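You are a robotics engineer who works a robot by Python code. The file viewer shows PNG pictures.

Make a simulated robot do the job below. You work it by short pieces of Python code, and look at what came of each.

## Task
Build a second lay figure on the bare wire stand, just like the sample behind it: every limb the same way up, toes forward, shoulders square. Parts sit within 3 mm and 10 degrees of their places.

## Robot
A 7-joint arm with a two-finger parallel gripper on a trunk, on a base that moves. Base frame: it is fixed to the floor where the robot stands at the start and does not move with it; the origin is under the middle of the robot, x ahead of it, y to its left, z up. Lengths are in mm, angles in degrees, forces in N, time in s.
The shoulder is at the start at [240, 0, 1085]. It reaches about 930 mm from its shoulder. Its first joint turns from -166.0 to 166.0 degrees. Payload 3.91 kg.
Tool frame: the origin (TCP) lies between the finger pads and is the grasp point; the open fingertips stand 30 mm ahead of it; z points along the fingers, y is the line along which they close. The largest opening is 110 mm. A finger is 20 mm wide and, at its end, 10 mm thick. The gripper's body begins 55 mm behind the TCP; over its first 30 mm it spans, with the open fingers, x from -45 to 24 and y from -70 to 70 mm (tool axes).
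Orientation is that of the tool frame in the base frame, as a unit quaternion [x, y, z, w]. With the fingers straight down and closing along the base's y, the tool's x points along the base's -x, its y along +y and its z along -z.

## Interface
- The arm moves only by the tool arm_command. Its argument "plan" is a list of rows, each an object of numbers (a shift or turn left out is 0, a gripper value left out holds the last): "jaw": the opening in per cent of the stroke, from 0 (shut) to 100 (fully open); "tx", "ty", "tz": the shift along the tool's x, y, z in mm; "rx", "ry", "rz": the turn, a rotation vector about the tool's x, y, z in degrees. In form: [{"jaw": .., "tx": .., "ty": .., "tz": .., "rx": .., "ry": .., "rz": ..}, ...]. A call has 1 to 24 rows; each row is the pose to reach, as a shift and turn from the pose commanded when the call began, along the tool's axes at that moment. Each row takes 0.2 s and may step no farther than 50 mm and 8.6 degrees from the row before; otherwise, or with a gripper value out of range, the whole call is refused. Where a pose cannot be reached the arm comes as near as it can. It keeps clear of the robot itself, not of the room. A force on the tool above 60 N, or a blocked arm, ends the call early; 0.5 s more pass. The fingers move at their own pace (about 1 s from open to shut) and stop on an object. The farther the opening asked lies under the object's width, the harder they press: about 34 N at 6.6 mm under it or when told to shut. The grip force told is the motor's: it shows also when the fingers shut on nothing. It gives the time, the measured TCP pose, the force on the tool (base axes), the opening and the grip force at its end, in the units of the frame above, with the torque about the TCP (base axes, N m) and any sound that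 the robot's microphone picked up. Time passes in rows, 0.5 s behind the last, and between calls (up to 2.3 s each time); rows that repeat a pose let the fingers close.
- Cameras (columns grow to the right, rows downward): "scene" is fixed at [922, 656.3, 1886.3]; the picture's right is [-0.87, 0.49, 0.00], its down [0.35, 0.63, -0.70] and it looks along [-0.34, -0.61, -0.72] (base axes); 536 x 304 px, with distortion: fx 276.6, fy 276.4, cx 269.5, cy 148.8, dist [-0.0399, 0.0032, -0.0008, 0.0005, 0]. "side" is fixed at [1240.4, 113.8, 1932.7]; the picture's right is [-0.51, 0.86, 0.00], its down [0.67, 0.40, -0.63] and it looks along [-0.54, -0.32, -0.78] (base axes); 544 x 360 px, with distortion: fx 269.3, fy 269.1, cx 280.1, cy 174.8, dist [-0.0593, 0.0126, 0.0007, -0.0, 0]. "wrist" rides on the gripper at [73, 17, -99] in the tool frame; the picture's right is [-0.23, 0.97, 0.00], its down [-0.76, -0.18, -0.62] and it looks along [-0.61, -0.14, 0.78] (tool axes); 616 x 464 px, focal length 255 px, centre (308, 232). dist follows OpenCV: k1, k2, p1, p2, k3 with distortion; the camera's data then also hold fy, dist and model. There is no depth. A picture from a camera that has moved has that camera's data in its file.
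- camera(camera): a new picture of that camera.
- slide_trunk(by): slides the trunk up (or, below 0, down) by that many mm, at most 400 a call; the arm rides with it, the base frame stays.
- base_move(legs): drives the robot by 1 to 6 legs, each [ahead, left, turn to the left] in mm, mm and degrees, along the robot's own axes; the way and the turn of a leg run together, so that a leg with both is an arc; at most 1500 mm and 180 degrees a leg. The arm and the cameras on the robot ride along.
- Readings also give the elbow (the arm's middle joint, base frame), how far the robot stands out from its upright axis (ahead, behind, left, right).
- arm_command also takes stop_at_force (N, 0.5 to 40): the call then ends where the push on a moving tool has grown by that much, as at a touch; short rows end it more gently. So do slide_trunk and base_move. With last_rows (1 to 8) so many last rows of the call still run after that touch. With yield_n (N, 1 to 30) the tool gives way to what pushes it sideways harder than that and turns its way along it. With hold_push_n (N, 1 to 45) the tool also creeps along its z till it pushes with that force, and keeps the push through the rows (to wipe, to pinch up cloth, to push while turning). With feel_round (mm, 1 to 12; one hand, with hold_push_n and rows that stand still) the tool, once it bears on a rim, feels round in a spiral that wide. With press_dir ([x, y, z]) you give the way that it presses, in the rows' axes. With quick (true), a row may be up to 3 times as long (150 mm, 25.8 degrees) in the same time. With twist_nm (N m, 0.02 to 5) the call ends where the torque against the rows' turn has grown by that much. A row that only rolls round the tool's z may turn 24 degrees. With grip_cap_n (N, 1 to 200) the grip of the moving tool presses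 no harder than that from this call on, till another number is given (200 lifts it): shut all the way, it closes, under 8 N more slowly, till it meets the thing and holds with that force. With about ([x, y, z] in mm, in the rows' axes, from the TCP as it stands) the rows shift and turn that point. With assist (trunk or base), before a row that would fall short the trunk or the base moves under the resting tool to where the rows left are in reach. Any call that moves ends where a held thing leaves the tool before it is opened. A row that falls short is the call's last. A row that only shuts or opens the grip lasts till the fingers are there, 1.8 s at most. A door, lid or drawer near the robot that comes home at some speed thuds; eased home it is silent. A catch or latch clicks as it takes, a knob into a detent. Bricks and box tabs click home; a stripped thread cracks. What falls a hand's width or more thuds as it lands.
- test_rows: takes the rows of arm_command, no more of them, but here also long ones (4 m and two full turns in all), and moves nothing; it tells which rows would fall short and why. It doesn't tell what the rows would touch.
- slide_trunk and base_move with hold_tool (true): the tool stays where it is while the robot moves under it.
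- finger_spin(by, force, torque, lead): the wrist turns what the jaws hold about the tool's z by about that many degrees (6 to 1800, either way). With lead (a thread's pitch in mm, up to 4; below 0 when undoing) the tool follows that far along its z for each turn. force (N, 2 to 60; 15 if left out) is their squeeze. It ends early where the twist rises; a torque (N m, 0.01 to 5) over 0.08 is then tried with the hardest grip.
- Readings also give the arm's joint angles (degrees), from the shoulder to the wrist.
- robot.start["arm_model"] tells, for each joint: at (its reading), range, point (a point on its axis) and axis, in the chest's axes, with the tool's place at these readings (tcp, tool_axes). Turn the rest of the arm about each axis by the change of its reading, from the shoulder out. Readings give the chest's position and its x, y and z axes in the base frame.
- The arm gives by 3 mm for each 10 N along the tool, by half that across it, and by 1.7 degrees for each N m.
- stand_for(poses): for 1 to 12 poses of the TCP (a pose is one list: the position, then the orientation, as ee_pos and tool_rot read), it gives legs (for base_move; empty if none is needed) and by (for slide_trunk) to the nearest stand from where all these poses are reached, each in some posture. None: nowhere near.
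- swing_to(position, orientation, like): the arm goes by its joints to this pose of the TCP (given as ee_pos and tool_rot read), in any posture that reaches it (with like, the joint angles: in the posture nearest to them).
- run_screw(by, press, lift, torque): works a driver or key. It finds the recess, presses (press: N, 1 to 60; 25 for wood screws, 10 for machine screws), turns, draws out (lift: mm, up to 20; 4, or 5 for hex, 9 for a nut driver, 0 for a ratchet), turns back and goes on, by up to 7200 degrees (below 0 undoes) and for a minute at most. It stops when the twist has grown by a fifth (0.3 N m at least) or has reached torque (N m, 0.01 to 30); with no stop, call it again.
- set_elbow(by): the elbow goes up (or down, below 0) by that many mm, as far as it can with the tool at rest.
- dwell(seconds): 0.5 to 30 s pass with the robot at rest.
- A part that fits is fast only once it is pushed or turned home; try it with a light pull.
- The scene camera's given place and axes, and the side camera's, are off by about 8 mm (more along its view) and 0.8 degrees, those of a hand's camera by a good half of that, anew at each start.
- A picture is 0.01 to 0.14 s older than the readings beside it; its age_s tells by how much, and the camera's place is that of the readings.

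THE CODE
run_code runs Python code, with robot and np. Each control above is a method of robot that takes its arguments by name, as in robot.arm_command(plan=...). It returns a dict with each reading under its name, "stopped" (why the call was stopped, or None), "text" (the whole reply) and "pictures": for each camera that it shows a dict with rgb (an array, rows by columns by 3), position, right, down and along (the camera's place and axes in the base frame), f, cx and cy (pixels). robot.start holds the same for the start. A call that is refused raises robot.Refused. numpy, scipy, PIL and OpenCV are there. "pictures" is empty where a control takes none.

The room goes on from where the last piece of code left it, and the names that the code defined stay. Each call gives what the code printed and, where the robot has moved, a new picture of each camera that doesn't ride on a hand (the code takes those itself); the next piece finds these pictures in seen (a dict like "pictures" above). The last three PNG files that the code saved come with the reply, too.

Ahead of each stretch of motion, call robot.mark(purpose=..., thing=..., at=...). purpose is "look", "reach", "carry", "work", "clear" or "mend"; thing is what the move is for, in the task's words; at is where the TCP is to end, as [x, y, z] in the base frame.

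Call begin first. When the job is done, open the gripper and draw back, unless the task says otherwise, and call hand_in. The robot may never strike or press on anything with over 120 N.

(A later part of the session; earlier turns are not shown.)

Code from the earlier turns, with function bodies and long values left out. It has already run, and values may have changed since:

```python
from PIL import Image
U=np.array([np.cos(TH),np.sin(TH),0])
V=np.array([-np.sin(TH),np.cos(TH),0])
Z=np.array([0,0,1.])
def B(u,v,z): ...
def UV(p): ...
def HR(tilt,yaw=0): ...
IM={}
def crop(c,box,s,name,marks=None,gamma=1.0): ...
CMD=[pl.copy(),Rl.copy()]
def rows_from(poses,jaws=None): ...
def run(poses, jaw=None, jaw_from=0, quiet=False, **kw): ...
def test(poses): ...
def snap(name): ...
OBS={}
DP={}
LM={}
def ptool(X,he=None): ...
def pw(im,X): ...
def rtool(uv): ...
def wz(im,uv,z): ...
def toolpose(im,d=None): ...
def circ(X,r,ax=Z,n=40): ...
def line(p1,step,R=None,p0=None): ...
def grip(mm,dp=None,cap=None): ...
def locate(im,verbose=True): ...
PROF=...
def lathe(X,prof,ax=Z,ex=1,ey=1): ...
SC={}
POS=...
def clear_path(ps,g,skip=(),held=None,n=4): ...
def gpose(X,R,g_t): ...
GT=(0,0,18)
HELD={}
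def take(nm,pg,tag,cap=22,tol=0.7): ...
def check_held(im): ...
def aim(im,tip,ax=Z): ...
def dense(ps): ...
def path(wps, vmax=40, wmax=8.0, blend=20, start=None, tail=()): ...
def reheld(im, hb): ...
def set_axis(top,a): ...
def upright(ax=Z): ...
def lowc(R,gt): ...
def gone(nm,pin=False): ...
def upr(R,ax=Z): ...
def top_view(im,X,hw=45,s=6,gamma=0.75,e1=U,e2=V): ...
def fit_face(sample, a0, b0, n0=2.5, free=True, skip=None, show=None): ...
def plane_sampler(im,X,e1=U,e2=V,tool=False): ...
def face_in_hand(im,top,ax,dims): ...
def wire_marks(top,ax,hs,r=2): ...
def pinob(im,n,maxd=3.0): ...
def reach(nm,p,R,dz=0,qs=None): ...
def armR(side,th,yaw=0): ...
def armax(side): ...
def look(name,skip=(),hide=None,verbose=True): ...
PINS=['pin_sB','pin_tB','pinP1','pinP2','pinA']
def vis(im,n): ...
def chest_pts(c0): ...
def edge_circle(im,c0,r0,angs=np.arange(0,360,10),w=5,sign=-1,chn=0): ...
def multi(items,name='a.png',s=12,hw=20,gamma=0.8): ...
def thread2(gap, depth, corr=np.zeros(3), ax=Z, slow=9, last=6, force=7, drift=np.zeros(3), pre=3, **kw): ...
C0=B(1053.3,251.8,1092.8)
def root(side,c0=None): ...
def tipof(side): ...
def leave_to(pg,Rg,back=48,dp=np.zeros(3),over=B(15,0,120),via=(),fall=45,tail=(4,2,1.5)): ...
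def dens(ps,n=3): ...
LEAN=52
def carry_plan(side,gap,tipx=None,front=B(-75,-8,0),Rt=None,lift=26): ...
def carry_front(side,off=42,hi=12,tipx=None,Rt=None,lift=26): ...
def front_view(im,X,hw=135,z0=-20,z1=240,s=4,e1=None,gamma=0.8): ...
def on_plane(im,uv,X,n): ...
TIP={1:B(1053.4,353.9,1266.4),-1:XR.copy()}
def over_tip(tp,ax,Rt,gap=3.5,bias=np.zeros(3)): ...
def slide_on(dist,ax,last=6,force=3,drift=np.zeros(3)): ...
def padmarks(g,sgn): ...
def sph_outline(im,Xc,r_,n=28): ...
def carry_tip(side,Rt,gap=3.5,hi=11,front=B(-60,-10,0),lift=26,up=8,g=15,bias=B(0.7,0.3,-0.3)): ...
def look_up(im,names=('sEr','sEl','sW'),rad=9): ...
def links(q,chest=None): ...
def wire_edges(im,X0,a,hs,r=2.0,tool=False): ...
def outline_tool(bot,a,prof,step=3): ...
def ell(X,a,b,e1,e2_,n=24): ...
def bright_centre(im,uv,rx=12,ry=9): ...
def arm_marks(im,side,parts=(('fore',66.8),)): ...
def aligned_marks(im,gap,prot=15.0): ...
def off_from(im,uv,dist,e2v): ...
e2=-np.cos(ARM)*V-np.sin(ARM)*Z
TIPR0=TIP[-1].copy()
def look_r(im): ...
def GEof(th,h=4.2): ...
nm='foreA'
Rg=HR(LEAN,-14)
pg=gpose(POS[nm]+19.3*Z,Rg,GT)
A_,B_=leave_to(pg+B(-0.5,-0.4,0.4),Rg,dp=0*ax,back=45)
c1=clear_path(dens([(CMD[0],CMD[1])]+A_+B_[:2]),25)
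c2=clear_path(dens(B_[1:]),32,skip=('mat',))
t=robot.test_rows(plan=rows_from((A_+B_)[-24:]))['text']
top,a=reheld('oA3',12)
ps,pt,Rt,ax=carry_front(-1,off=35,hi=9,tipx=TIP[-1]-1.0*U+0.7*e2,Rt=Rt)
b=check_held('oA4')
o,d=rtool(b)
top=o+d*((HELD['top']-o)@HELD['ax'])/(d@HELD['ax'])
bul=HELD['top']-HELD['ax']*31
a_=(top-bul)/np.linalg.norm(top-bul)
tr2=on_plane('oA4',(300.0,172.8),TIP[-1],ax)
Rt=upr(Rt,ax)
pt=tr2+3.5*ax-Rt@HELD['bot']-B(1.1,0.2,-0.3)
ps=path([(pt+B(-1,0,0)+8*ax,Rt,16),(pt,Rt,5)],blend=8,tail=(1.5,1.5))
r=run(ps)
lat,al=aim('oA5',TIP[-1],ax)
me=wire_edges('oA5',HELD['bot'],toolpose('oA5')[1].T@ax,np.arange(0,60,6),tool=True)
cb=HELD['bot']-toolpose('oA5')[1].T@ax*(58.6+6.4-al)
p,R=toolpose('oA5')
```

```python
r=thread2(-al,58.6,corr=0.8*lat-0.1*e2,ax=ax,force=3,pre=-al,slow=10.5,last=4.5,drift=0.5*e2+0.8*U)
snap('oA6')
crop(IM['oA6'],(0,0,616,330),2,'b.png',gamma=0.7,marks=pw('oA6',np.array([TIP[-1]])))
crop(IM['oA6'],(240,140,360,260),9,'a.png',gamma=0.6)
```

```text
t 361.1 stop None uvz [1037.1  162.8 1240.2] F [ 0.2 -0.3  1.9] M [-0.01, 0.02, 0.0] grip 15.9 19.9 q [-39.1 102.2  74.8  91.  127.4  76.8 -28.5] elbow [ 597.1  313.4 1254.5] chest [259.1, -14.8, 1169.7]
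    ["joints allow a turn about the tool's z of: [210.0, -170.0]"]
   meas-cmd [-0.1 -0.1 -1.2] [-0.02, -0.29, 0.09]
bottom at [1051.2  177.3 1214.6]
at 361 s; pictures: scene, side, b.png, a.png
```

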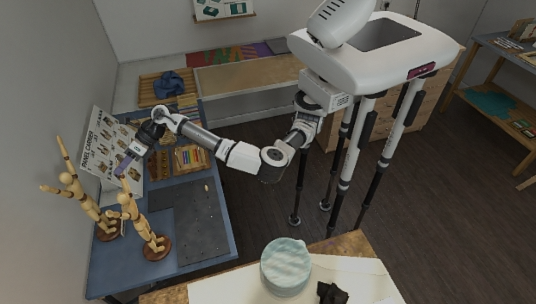

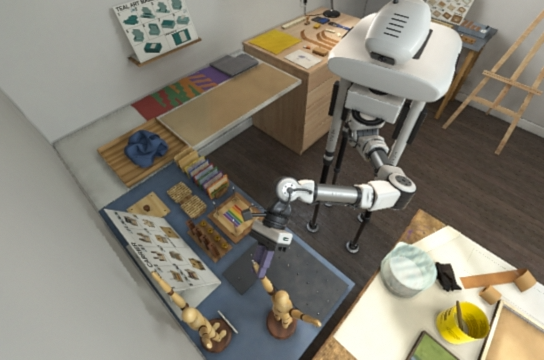

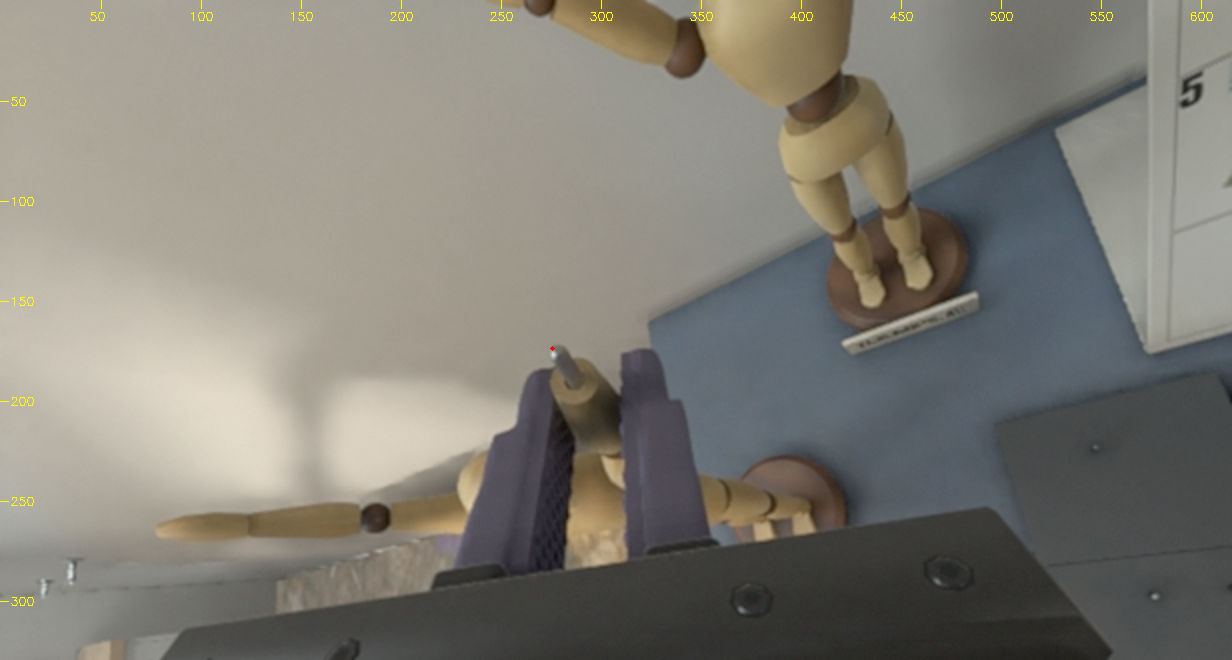

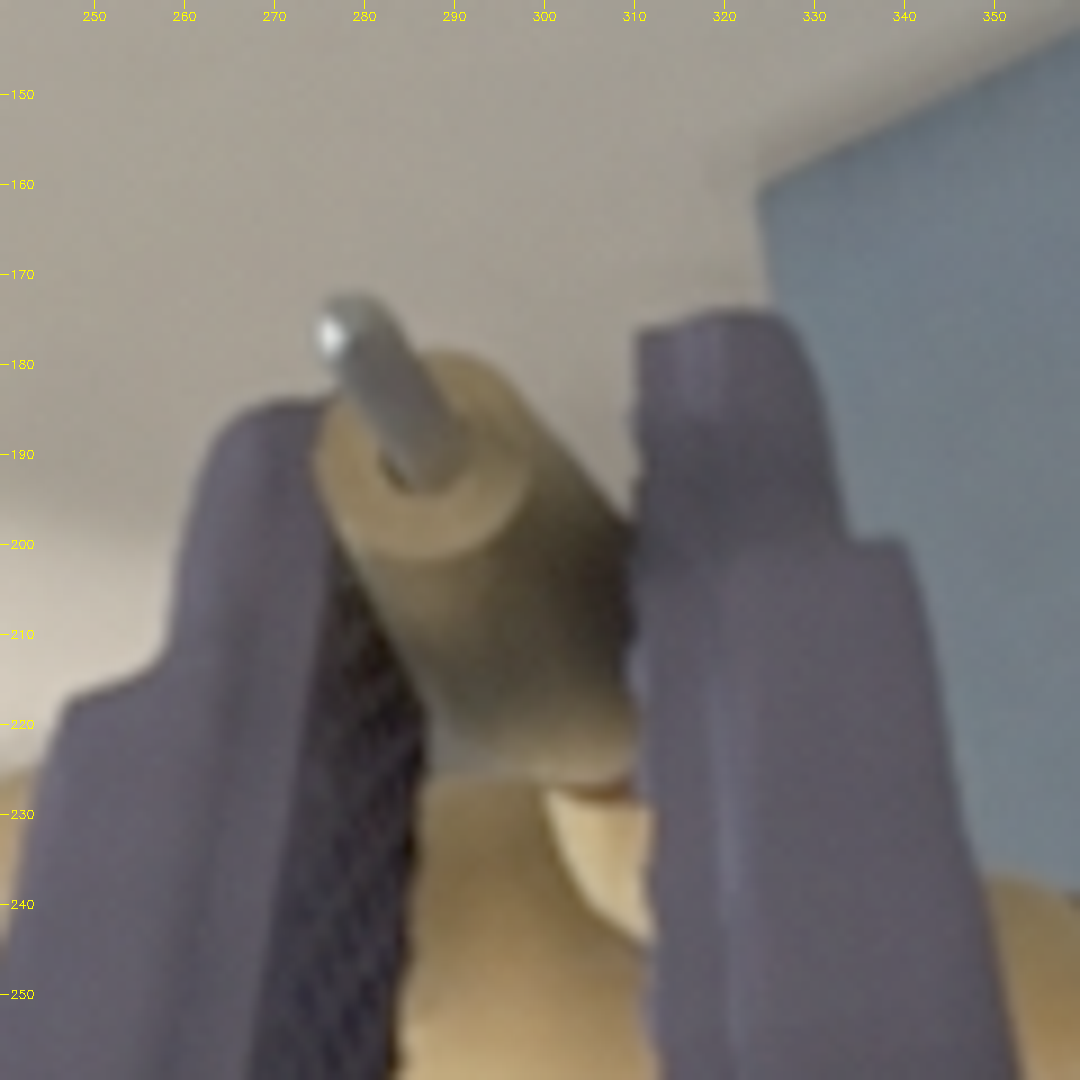

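```python
SC['foreR']=lathe(root(-1)+66.8*armax(-1)-1.2*U,PROF['fore'],armax(-1))
nm='handA'
Image.fromarray(np.hstack([top_view(im,LM[nm],hw=16,s=15) for im in ('eA2','eA3')])).save('a.png')
for th in (36,40,44,48):
    for yaw in (0,-6):
        Rg=HR(th,yaw);pg=gpose(POS[nm]+19*Z,Rg,GT)
        qn=np.array([-65,65,104.8,128,150,60,-56.1]);q=reach(f'{th} {yaw}',pg,Rg,84)
        A_,B_=leave_to(pg,Rg,back=45);print('    ',robot.test_rows(plan=rows_from((A_+B_)[-24:]))['text'][:90],round(POS[nm][2]+19+lowc(Rg,np.array(GT,float)),1))
```

```text
36 0 84 [-54.  66. 103. 131. 149.  82. -66.] err 0.0 elbow [ 514.9  345.4 1016.7] d 362
     every row is in reach 849.2
36 -6 84 [-56.  68. 103. 131. 146.  76. -61.] err 0.0 elbow [ 507.5  355.2 1027.9] d 362
     every row is in reach 849.2
40 0 84 [-56.  64. 105. 133. 155.  81. -66.] err 0.0 elbow [ 502.5  345.  1004.2] d 355
     every row is in reach 849.2
40 -6 84 [-58.  66. 105. 133. 152.  75. -61.] err 0.0 elbow [ 494.3  355.8 1016. ] d 354
     every row is in reach 849.2
44 0 84 [-58.  61. 107. 134. 162.  79. -66.] err 0.0 elbow [489.3 343.9 991.5] d 348
     every row is in reach 849.2
44 -6 84 [-60.  64. 108. 134. 158.  73. -61.] err 0.0 elbow [ 480.2  355.3 1003.5] d 348
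     every row is in reach 849.2
48 0 84 [-49.  85. 118. 135. 164.  71. -94.] err 0.0 elbow [ 553.7  359.2 1125.7] d 344
     every row is in reach 849.3
48 -6 84 [-59.  71. 113. 135. 164.  68. -72.] err 0.0 elbow [ 493.   369.1 1042.6] d 343
     every row is in reach 849.3
at 361 s; pictures: scene, side, a.png
```

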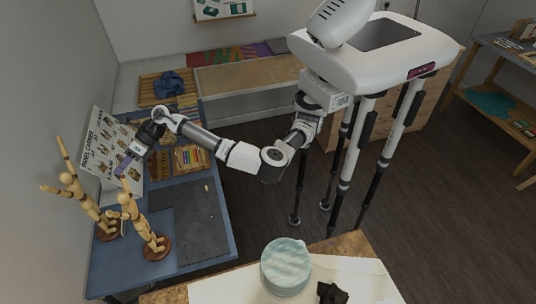

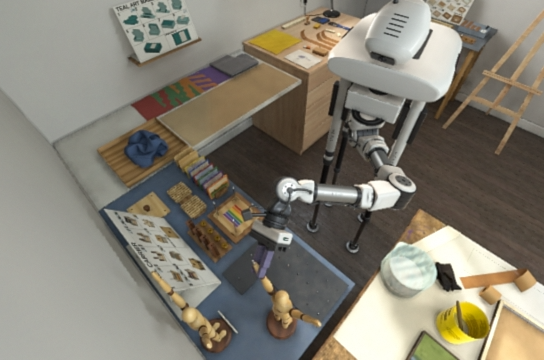

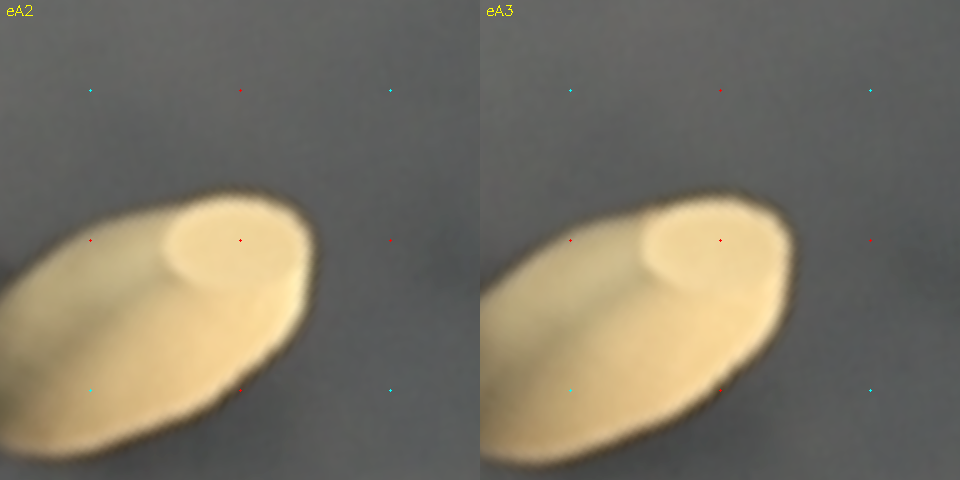

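```python
LM[nm]=B(822.2,31.3,877.1);POS[nm]=np.r_[LM[nm][:2],845.8];SC[nm]=lathe(POS[nm],PROF['hand'],ex=0.62)
Rg=HR(42,0);pg=gpose(POS[nm]+19.5*Z,Rg,GT)
A_,B_=leave_to(pg+B(-0.5,-0.3,0.4),Rg,dp=0.4*ax,back=45)
c1=clear_path(dens([(CMD[0],CMD[1])]+A_+B_[:2]),27);c2=clear_path(dens(B_[1:]),34,skip=('mat',));print(c1,c2,len(A_+B_))
t=robot.test_rows(plan=rows_from((A_+B_)[-24:]))['text'];print(t)
assert t.startswith('every') and c2[0][0]>4 and c1[0][0]>2
robot.mark(purpose='clear',thing='right forearm',at=A_[-1][0].round(0).tolist())
grip(27,dp=0.4*ax)
r=run(A_,quiet=True)
robot.mark(purpose='reach',thing='right hand',at=pg.round(0).tolist())
r=run(B_,jaw=34,jaw_from=2)
assert not r['stopped']
PINS=PINS+['pin0']
p,R=look('hA2');print('true-goal',UV(p-pg),'low',p[2]+lowc(R,np.zeros(3)))
b,ar=bright_centre('hA2',pw('hA2',LM[nm]));print(b,pw('hA2',LM[nm]),ar,(wz('hA2',b,877.1)-p)@R)
m=np.vstack([pw('hA2',ell(POS[nm]+h*Z,r_,0.66*r_,V,U)) for h,r_ in [(0,8),(13,10.4),(31.3,5)]])
crop(IM['hA2'],(250,160,350,245),11,'a.png',marks=m,gamma=0.7)
crop(IM['hA2'],(0,0,616,330),2,'b.png',gamma=0.8)
```

```text
[(4.1, 'foreR', 'finger', 0), (10.1, 'elbowR', 'finger', 0), (10.4, 'chestF', 'finger', 0), (17.5, 'upperR', 'finger', 0)] [(6.3, 'handA', 'finger', 35), (19.5, 'pin0', 'finger', 36), (21.5, 'pin1', 'finger', 36), (46.6, 'pin_upperA', 'finger', 44)] 21
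every row is in reach
t 362.0 stop None uvz [1037.3  162.8 1241.5] F [ 0.5 -0.2 -0.2] M [0.01, 0.01, -0.01] grip 27.0 0.1 q [-39.  102.3  74.8  90.6 126.9  77.  -27.9] elbow [ 597.1  313.4 1254.5] chest [259.2, -14.7, 1169.6]
    ["joints allow a turn about the tool's z of: [210.0, -170.0]"]
t 367.0 stop None uvz [809.7  31.2 879. ] F [ 0.4 -0.2  0.3] M [0.03, 0.0, -0.01] grip 33.8 0.1 q [-55.2  69.4 107.7 133.5 156.5  77.5 -72.4] elbow [ 512.2  355.6 1034.9] chest [259.2, -14.7, 1169.7]
    ["joints allow a turn about the tool's z of: [310.0, -120.0]"]
   meas-cmd [ 0.1  0.2 -0.1] [-0.02, 0.03, -0.13]
hA2 true-cmd [0.49, 0.78, -0.97] rot [-0.0, 0.02, -0.05] {'pinA': 0.1, 'pin0': 0.2}
true-goal [-0.   0.5 -0.6] low 849.1140347853844
[293.8 200.7] [294.4 201.7] 179.8125 [8.7 0.3 9.2]
at 367 s; pictures: scene, side, a.png, b.png
```

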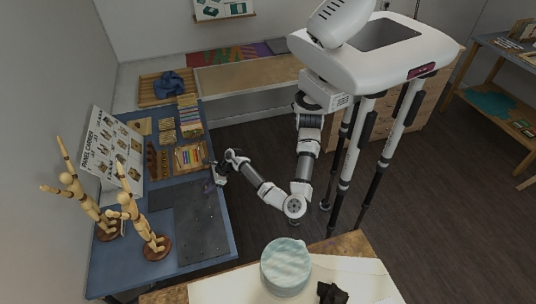

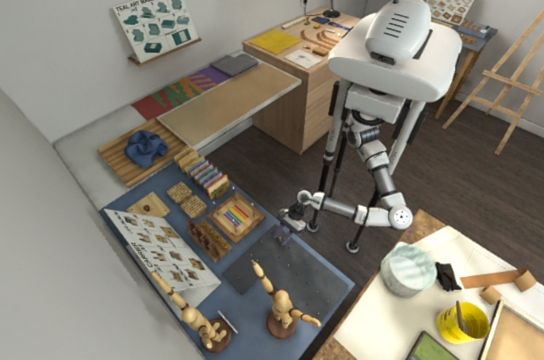

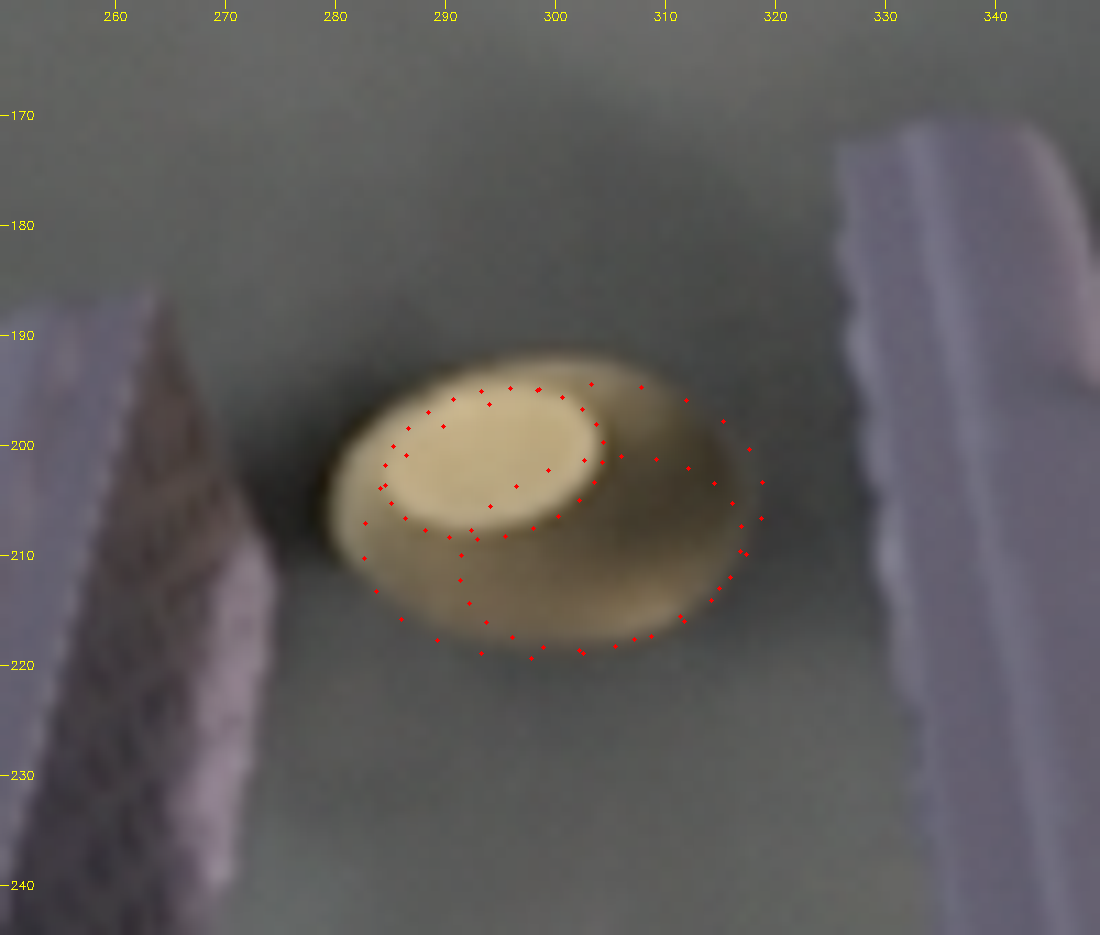

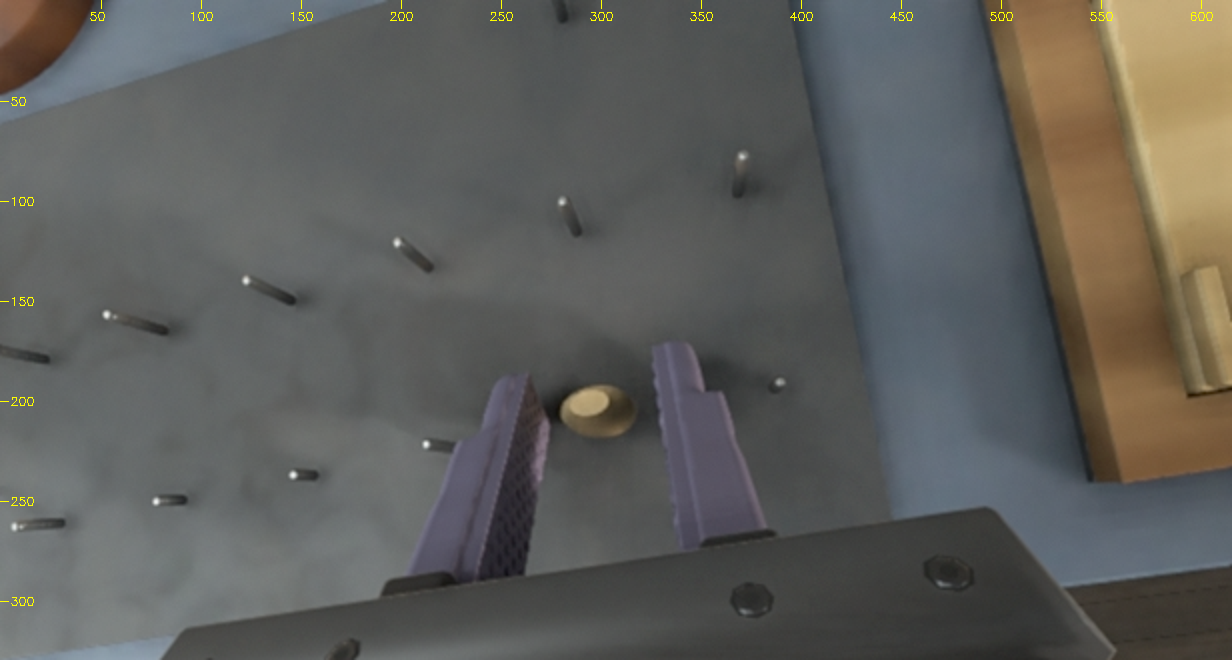

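```python
top2=(wz('hA2',b,877.1)-p)@R
grip(0,cap=22)
p,R=look('hA3')
b3,ar=bright_centre('hA3',b);axt=R.T@Z
o,d=rtool(b3);top=o+d*((top2-o)@axt)/(d@axt);print(b3,ar,top2,top)
bul=top2-axt*17;bul[1]=-0.05
a=(top-bul)/np.linalg.norm(top-bul);a=(a+axt)/np.linalg.norm(a+axt)
HELD.clear();HELD.update(nm=nm,ax=a,top=top,bot=top-a*31.3,H=31.3,uv=b3,r=5.5);print(HELD['bot'],np.degrees(a-axt))
def hand_marks(): return np.vstack([ptool(ell(HELD['bot']+h*HELD['ax'],r_,0.66*r_,np.array([0,1.,0]),np.cross([0,1.,0],HELD['ax']))) for h,r_ in [(0,8),(13,10.4),(20,10),(31.3,5)]])
multi([('hA3',(298,205),hand_marks())],s=16,hw=28,gamma=0.7)
```

```text
t 368.3 stop None uvz [809.8  31.1 879.4] F [0.4 0.2 0.4] M [0.01, 0.0, -0.01] grip 19.1 19.4 q [-55.2  69.5 107.5 133.6 156.3  77.6 -72.3] elbow [ 512.5  354.9 1034.2] chest [259.2, -14.7, 1169.7]
    ['mean force: [-0.09, -0.09, -0.39]', "joints allow a turn about the tool's z of: [310.0, -120.0]"]
hA3 true-cmd [0.37, 0.66, -0.36] rot [0.0, 0.04, -0.06] {'pinA': 0.1, 'pin0': 0.2}
[293.3 201. ] 165.8125 [8.7 0.3 9.2] [ 8.6 -0.   9.1]
[-12.3  -0.   32.4] [-0.1  0.1 -0.1]
at 368 s; pictures: scene, side, a.png
```

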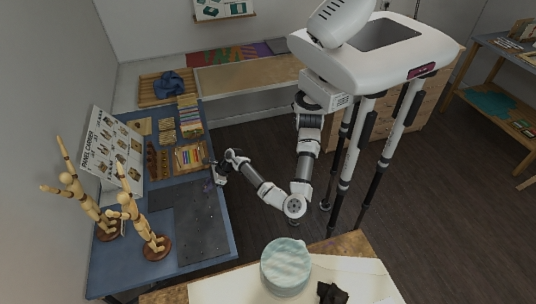

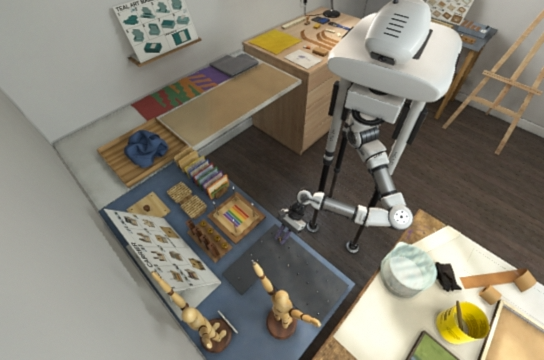

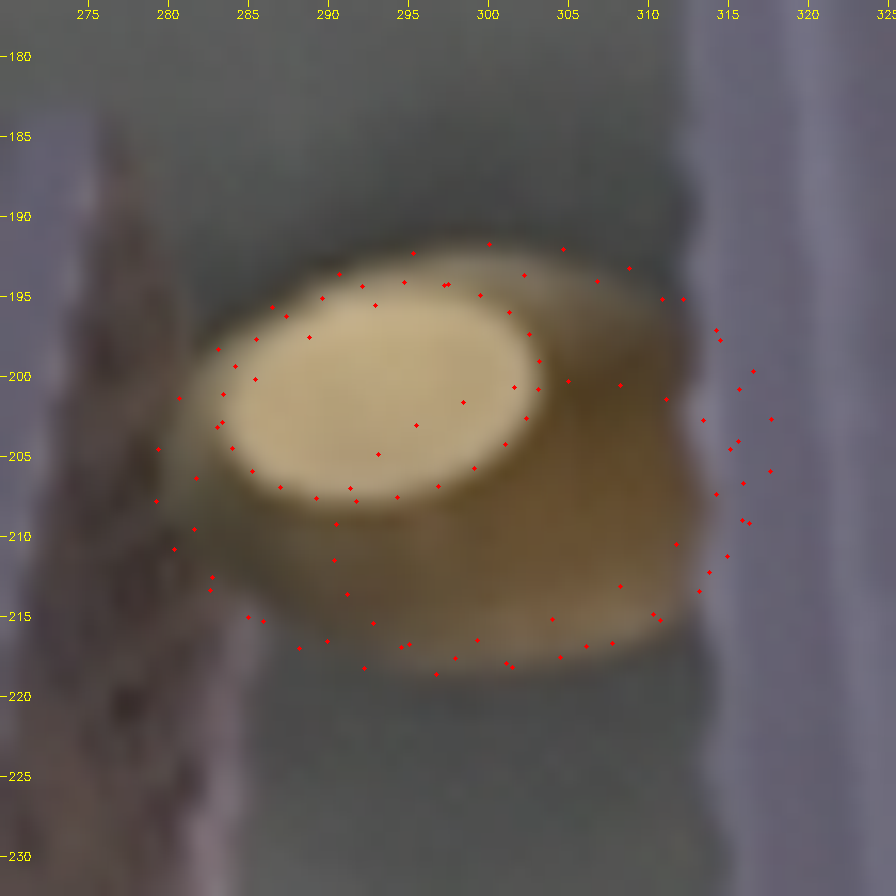

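```python
gone(nm,True)
Rt=upr(armR(-1,42,0),armax(-1))
ps,pt,Rt,ax=carry_front(-1,off=21,hi=9,tipx=TIP[-1]+0.6*U+1.0*e2,Rt=Rt)
robot.mark(purpose='carry',thing='right hand onto its wire',at=(root(-1)+110*ax-Rt@HELD['bot']).round(0).tolist())
r=run(ps)
look_r('hA4');print(bright_centre('hA4',HELD['uv']))
crop(IM['hA4'],(0,0,616,330),2,'b.png',gamma=0.8,marks=pw('hA4',np.array([LM[n] for n in ('sEl2','sSl2','myEl','pinP1','pinP2','pinC')])))
multi([('hA4',(299,195),np.vstack([pw('hA4',np.array([TIP[-1],TIPR0])),hand_marks()]))],s=16,hw=30,gamma=0.8)
```

```text
20 [(16.6, 'chestF', 'held', 57), (25.5, 'pin0', 'finger', 0), (25.8, 'foreR', 'held', 57), (27.5, 'pin1', 'finger', 0)] tip px [299.9 179.4]
every row is in reach
t 372.7 stop None uvz [1019.6  129.8 1302.5] F [-0.1 -0.1 -0.6] M [0.02, 0.01, 0.01] grip 19.1 19.4 q [-31.4 110.1  71.7  81.3 117.2  90.2 -24.8] elbow [ 621.6  269.  1304.7] chest [259.2, -14.7, 1169.8]
    ["joints allow a turn about the tool's z of: [200.0, -170.0]"]
   meas-cmd [ 1.2  0.3 -0.2] [-0.05, -0.05, 0.07]
hA4 true-cmd [-0.26, 0.51, 0.05] rot [-0.16, 0.06, 0.12] {'sSl2': 0.2, 'myEl': 0.3, 'pinP1': 0.3, 'pinP2': 0.1, 'pinC': 0.5}
(array([293.2, 199.3]), np.float64(226.875))
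at 373 s; pictures: scene, side, b.png, a.png
```

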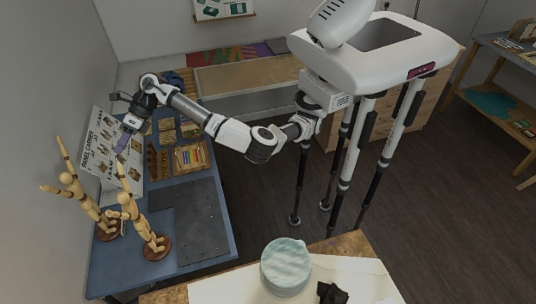

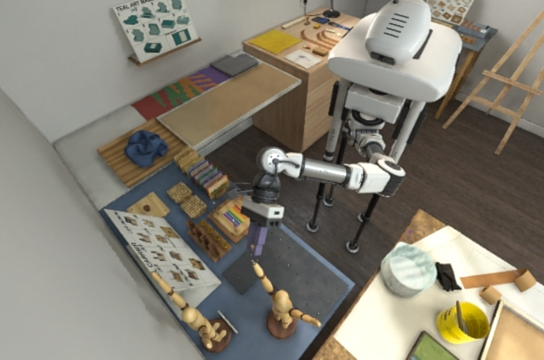

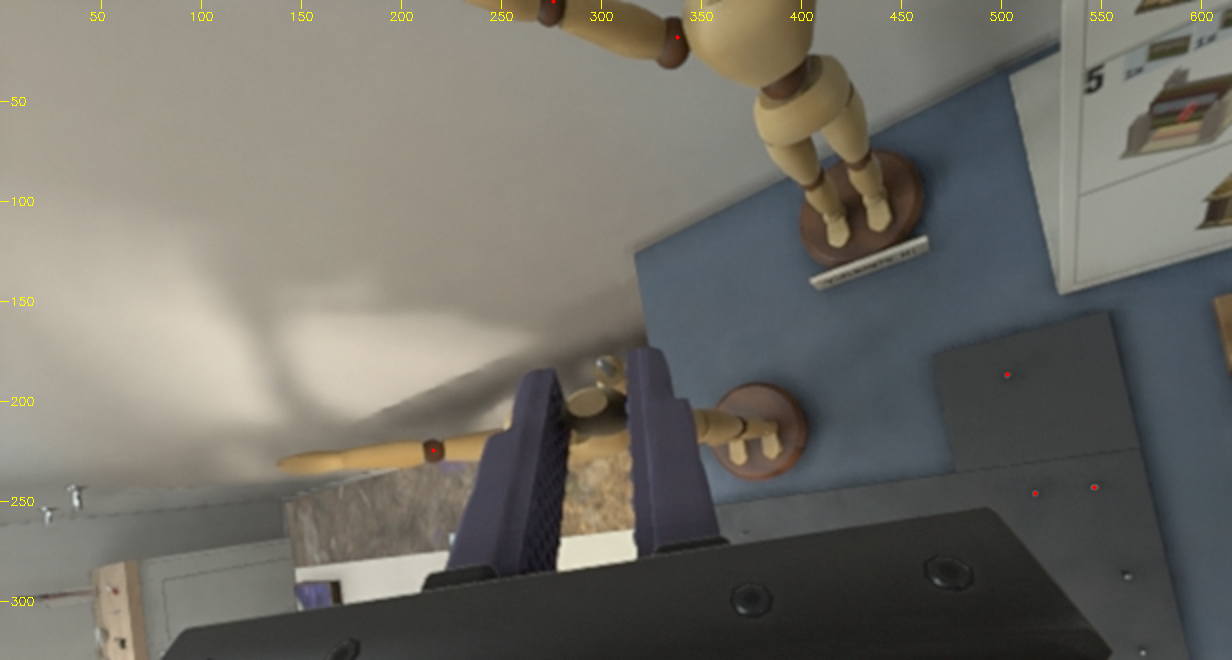

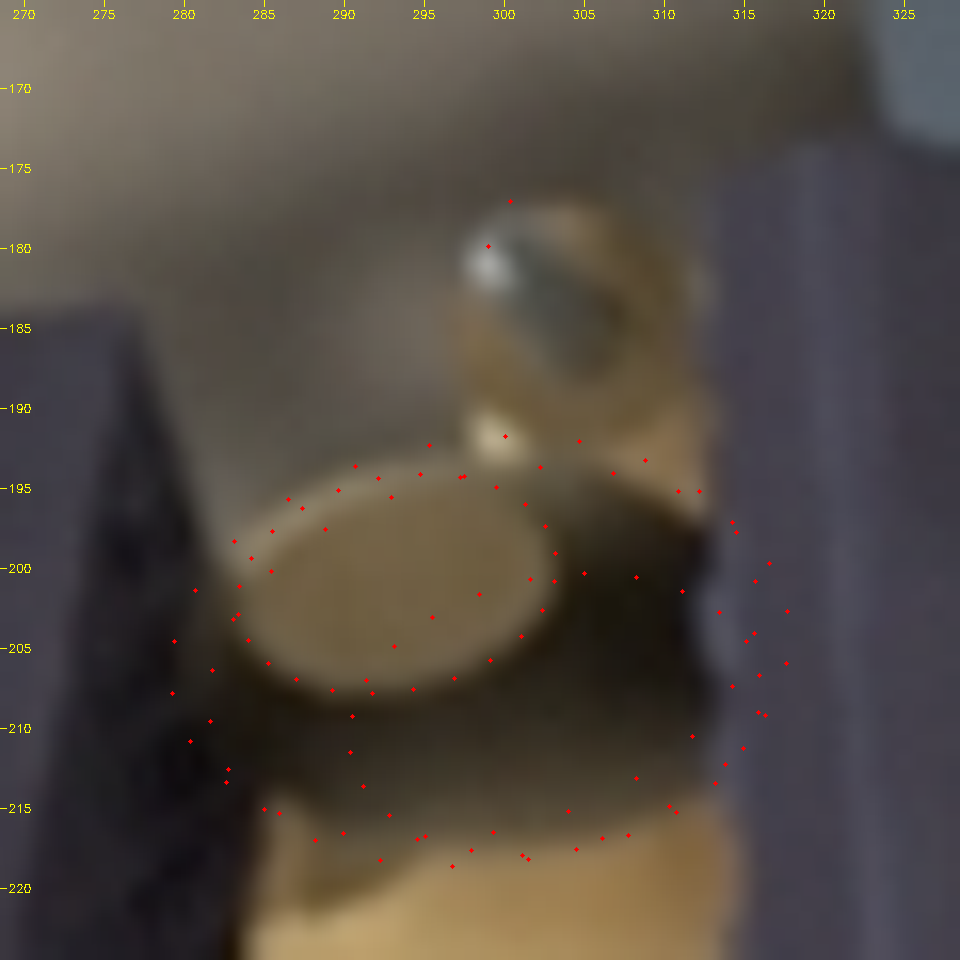

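```python
tr2=on_plane('hA4',(300.1,180.2),TIP[-1],ax);f2=on_plane('hA4',(304.8,185),TIP[-1]-15*ax,ax)+15*ax
print(UV(tr2),UV(f2),(tr2-TIP[-1])@U,(tr2-TIP[-1])@e2);TIP[-1]=(tr2+f2)/2
pt=TIP[-1]+3.5*ax-Rt@HELD['bot']-B(0.2,0.2,-0.1)
ps=path([(pt+B(-1,0,0)+7*ax,Rt,13),(pt,Rt,5)],blend=6,tail=(1.5,1.5))
print([UV(p+R@HELD['bot']-TIP[-1]).round(1).tolist() for p,R in ps])
r=run(ps)
look_r('hA5')
lat,al=aim('hA5',TIP[-1],ax);print('e2',lat@e2)
p,R=toolpose('hA5');a_=R.T@ax;c_=HELD['bot']-a_*(15-al)
multi([('hA5',(302,212),np.vstack([ptool(circ(c_-a_*31,8.8,a_,36)),ptool(circ(c_,5.75,a_,24))])),('hA5',(302,212),None)],s=13,hw=24,gamma=0.6)
```

```text
[1050.9  149.2 1266.4] [1050.9  148.4 1266. ] -0.34476874991037226 0.654850644035883
[[-14.9, -4.4, 8.4], [-5.7, -4.9, 9.0], [-0.9, -4.2, 7.7], [-0.6, -3.2, 5.8], [-0.4, -2.5, 4.5], [-0.2, -1.8, 3.2]]
t 374.1 stop None uvz [1039.6  133.3 1297.5] F [ 1.4 -0.2 -0.6] M [-0.04, -0.02, 0.02] grip 19.1 18.8 q [-28.9 109.7  73.3  76.6 118.1  88.2 -22.9] elbow [ 626.8  257.2 1301.6] chest [259.3, -14.7, 1169.8]
    ["joints allow a turn about the tool's z of: [200.0, -170.0]"]
   meas-cmd [ 1.4  1.5 -0.4] [-0.05, -0.05, 0.07]
hA5 true-cmd [0.91, 0.08, 0.67] rot [-0.22, -0.02, 0.07] {'sEl2': 0.4, 'sSl2': 0.1, 'myEl': 1.2, 'pinP1': 0.1, 'pinP2': 0.2, 'pinC': 0.6}
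tip - bottom: lateral [-0.72, -0.14, -0.07] along -4.2 axis [-0.0, -46.6, 88.5]
e2 0.15816552119819907
at 374 s; pictures: scene, side, a.png
```

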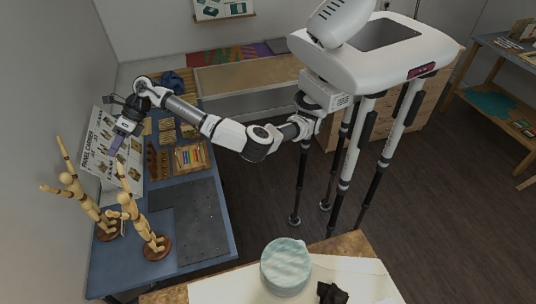

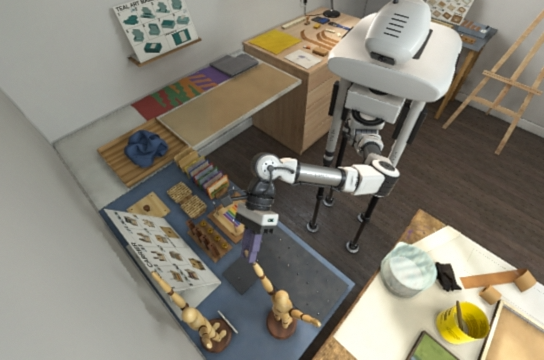

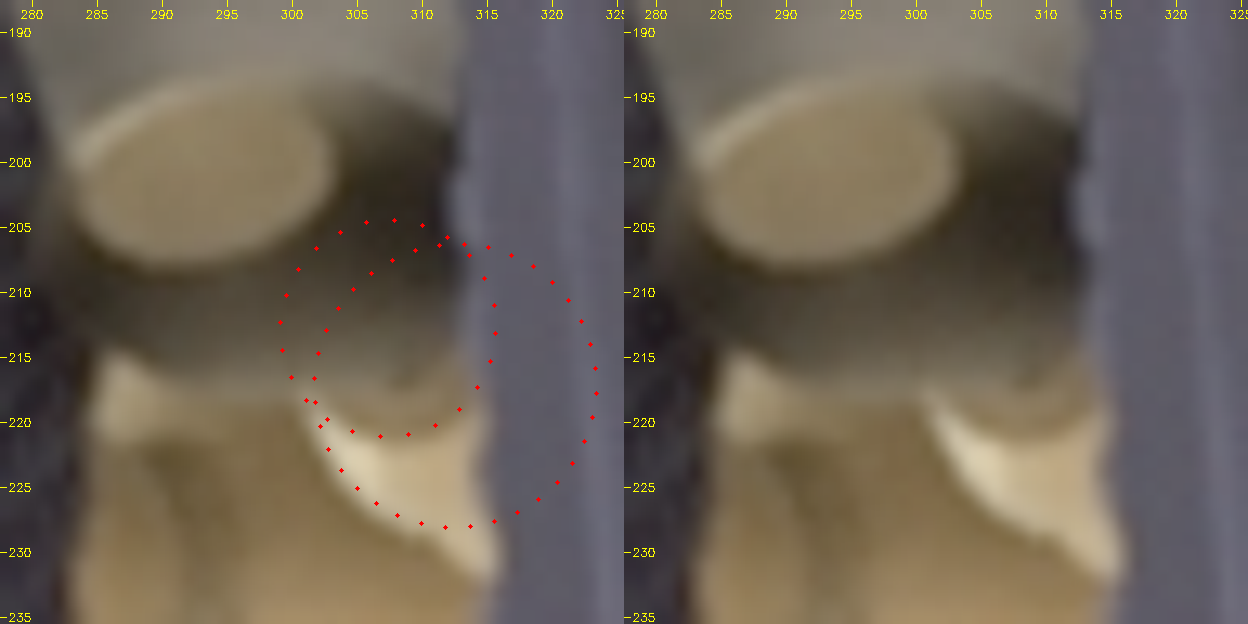

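```python
r=thread2(-al,16.0,corr=-0.45*U+0.25*e2,ax=ax,force=3,pre=-al,slow=10.5,last=6,drift=1.9*U)
look_r('hA6')
crop(IM['hA6'],(0,0,616,330),2,'b.png',gamma=0.8,marks=pw('hA6',np.array([root(1)+141*armax(1),LM['myEl']])))
multi([('hA6',(302,212),None)],s=13,hw=28,gamma=0.6)
p,R=toolpose('hA6');X=p+R@HELD['bot']-root(-1);print('bottom over root',X@ax,X@e2,X@U)
```

```text
t 377.3 stop stopped in row 12: the force on the tool changed by as much as was asked; the commanded pose now lies on the row's line, as far along as the tool got uvz [1041.9  140.4 1281.7] F [-0.6  0.3 -0.2] M [0.02, 0.03, -0.01] grip 19.1 19.3 q [-30.2 108.4  73.9  78.2 118.7  87.1 -23.6] elbow [ 627.2  265.6 1293.5] chest [259.2, -14.6, 1169.7]
    ["joints allow a turn about the tool's z of: [200.0, -170.0]", "stopped in row 12: the force on the tool changed by as much as was asked; the commanded pose now lies on the row's line, as far along as the tool got"]
   meas-cmd [0. 0. 0.] [-0.0, 0.0, 0.0]
on the wire by 14.1
bottom at [1051.9  155.4 1253.1]
far hA6 myEl [209.2 243.4] [208.  239.7]
hA6 true-cmd [-0.04, 0.1, 0.04] rot [-0.17, -0.01, 0.25] {'sSl2': 0.1, 'myEl': 1.9, 'pinP1': 0.3, 'pinP2': 0.3, 'pinC': 0.7}
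bottom over root 110.71297779617292 0.4198199930447921 -1.460956436112465
at 377 s; pictures: scene, side, b.png, a.png
```

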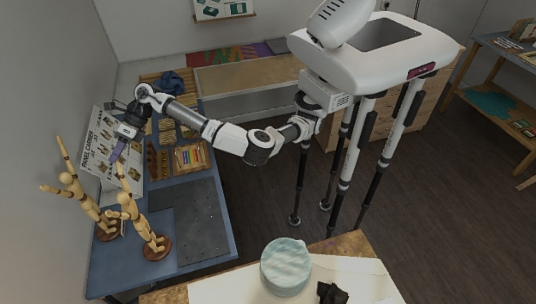

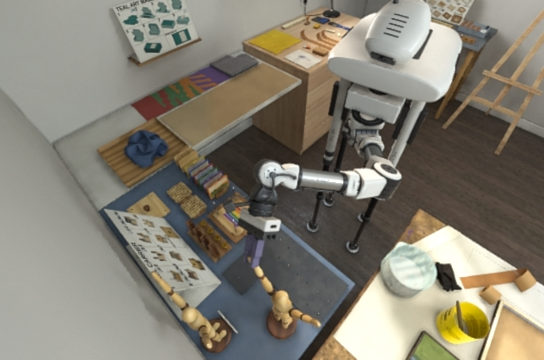

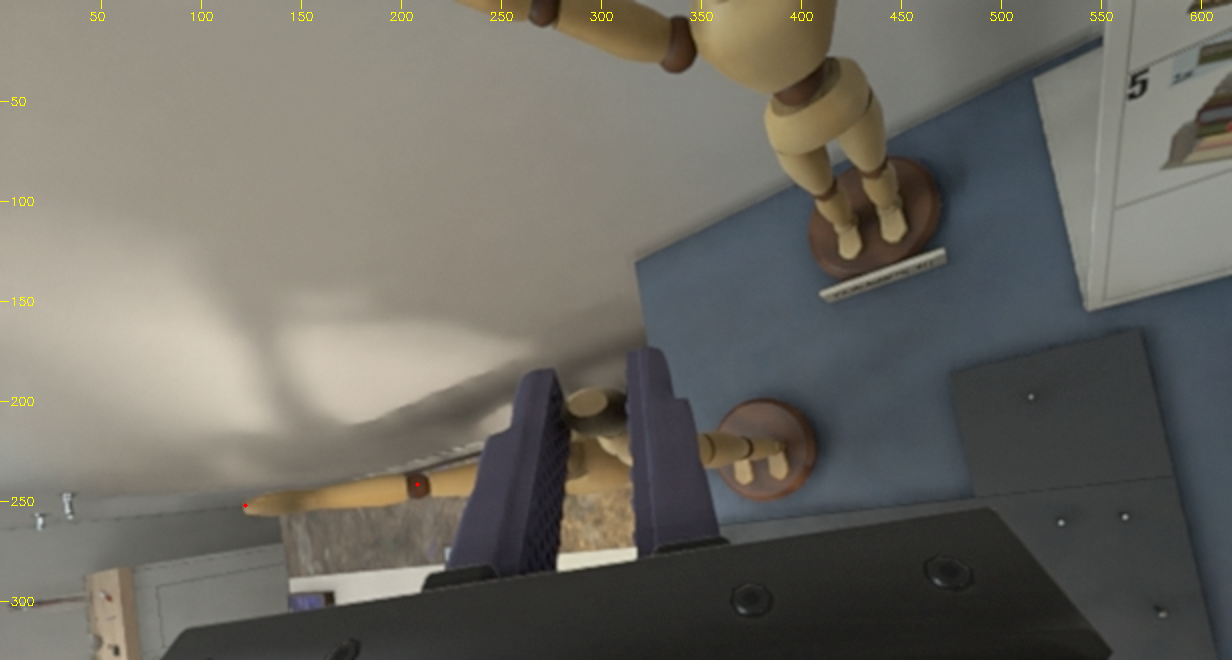

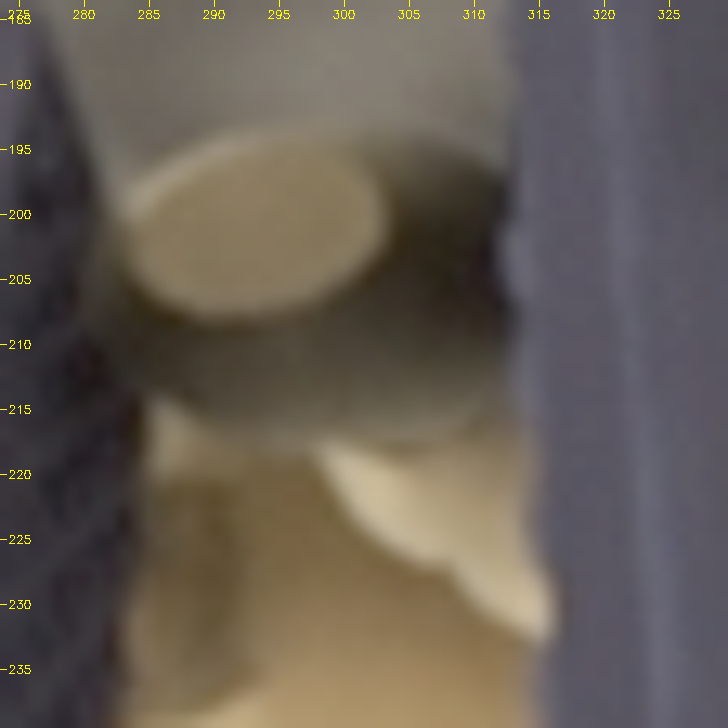

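```python
OBS.pop(('hA6','myEl'));DP.pop('hA6');p,R=locate('hA6')
multi([('hA6',(128,253),pw('hA6',root(1)+141*armax(1))),('hA6',(208,242),pw('hA6',root(1)+60.4*armax(1))),('hA6',(380,226),np.vstack([pw('hA6',circ(B(1052.4,251,858),50,Z,40))])),('hA6',(435,110),None)],s=9,hw=34,gamma=0.8)
print('right hand bottom',UV(p+R@HELD['bot']),'top',UV(p+R@HELD['top']), 'nominal',UV(root(-1)+109.6*ax))
print(UV(SC['stand'].min(0)),SC['stand'][:,2].max(), UV(SC['stand']).min(0),UV(SC['stand']).max(0))
```

```text
hA6 true-cmd [0.96, 0.49, -0.04] rot [-0.2, 0.09, 0.15] {'sSl2': 0.7, 'pinP1': 0.3, 'pinP2': 0.2, 'pinC': 0.6}
right hand bottom [1052.8  155.8 1253. ] top [1052.9  141.2 1280.6] nominal [1053.3  156.3 1252.3]
[1008.  182.  840.] 855.7 [994.4 193.1 840. ] [1110.3  309.   855.7]
at 377 s; pictures: a.png
```

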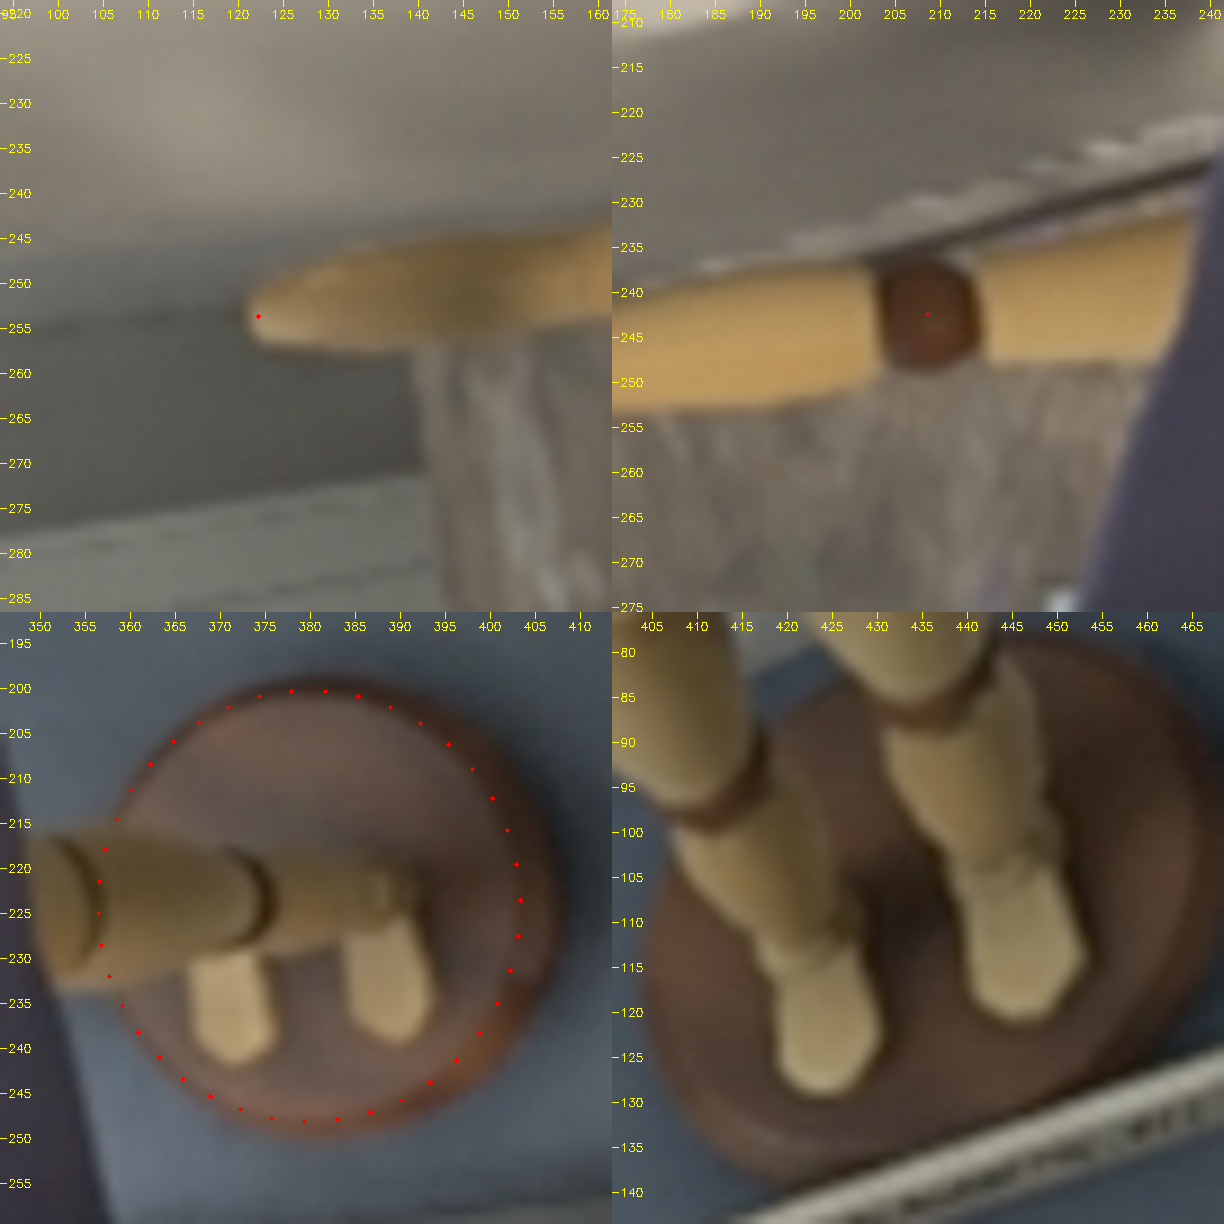

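```python
SC['handR']=lathe(root(-1)+109.6*armax(-1),PROF['hand'],armax(-1))
Rf=HR(80,0);pf=B(862,243,1250)
for X in (root(1)+141*armax(1),root(-1)+141*armax(-1),C0+118*Z,C0,B(1052,251,960),B(1040,251,860)): print(ptool((X-pf)@Rf).round(0),end=' ')
qn=np.array([-30.2,108.4,73.9,78.2,118.7,87.1,-23.6]);reach('end',pf,Rf,84)
p0=CMD[0].copy();R0_=CMD[1].copy();zt=R0_[:,2]
A_=line(p0-zt*10,5);B_=path([(p0-zt*50,R0_,20),(pf,Rf,34)],start=(p0-zt*10,R0_),blend=25)
print(len(B_),clear_path(dens([(p0,R0_)]+A_+B_[:3]),32),clear_path(dens(B_[3:]),110));test(A_+B_)
print([UV(p).round(0).tolist() for p,R in A_+B_])
```

```text
[164.  80.] [401.  14.] [295. 123.] [315. 201.] [329. 255.] [337. 287.] end 84 [-70.  67.  55. 129. 134.  63. -34.] err 0.0 elbow [ 430.5  393.1 1049.9] d 374
10 [(5.0, 'handR', 'finger', 0), (10.4, 'foreR', 'finger', 0), (14.0, 'chestF', 'finger', 0), (48.2, 'elbowR', 'finger', 0)] [(55.7, 'handR', 'finger', 0), (64.3, 'chestF', 'finger', 0), (67.8, 'foreR', 'finger', 0), (96.2, 'elbowR', 'finger', 1)]
every row is in reach
[[1036.0, 138.0, 1285.0], [1033.0, 137.0, 1288.0], [1026.0, 133.0, 1295.0], [1014.0, 128.0, 1306.0], [998.0, 131.0, 1309.0], [975.0, 148.0, 1301.0], [953.0, 167.0, 1291.0], [930.0, 186.0, 1281.0], [908.0, 205.0, 1271.0], [886.0, 223.0, 1261.0], [869.0, 237.0, 1253.0], [862.0, 243.0, 1250.0]]
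at 377 s; pictures: scene, side
```

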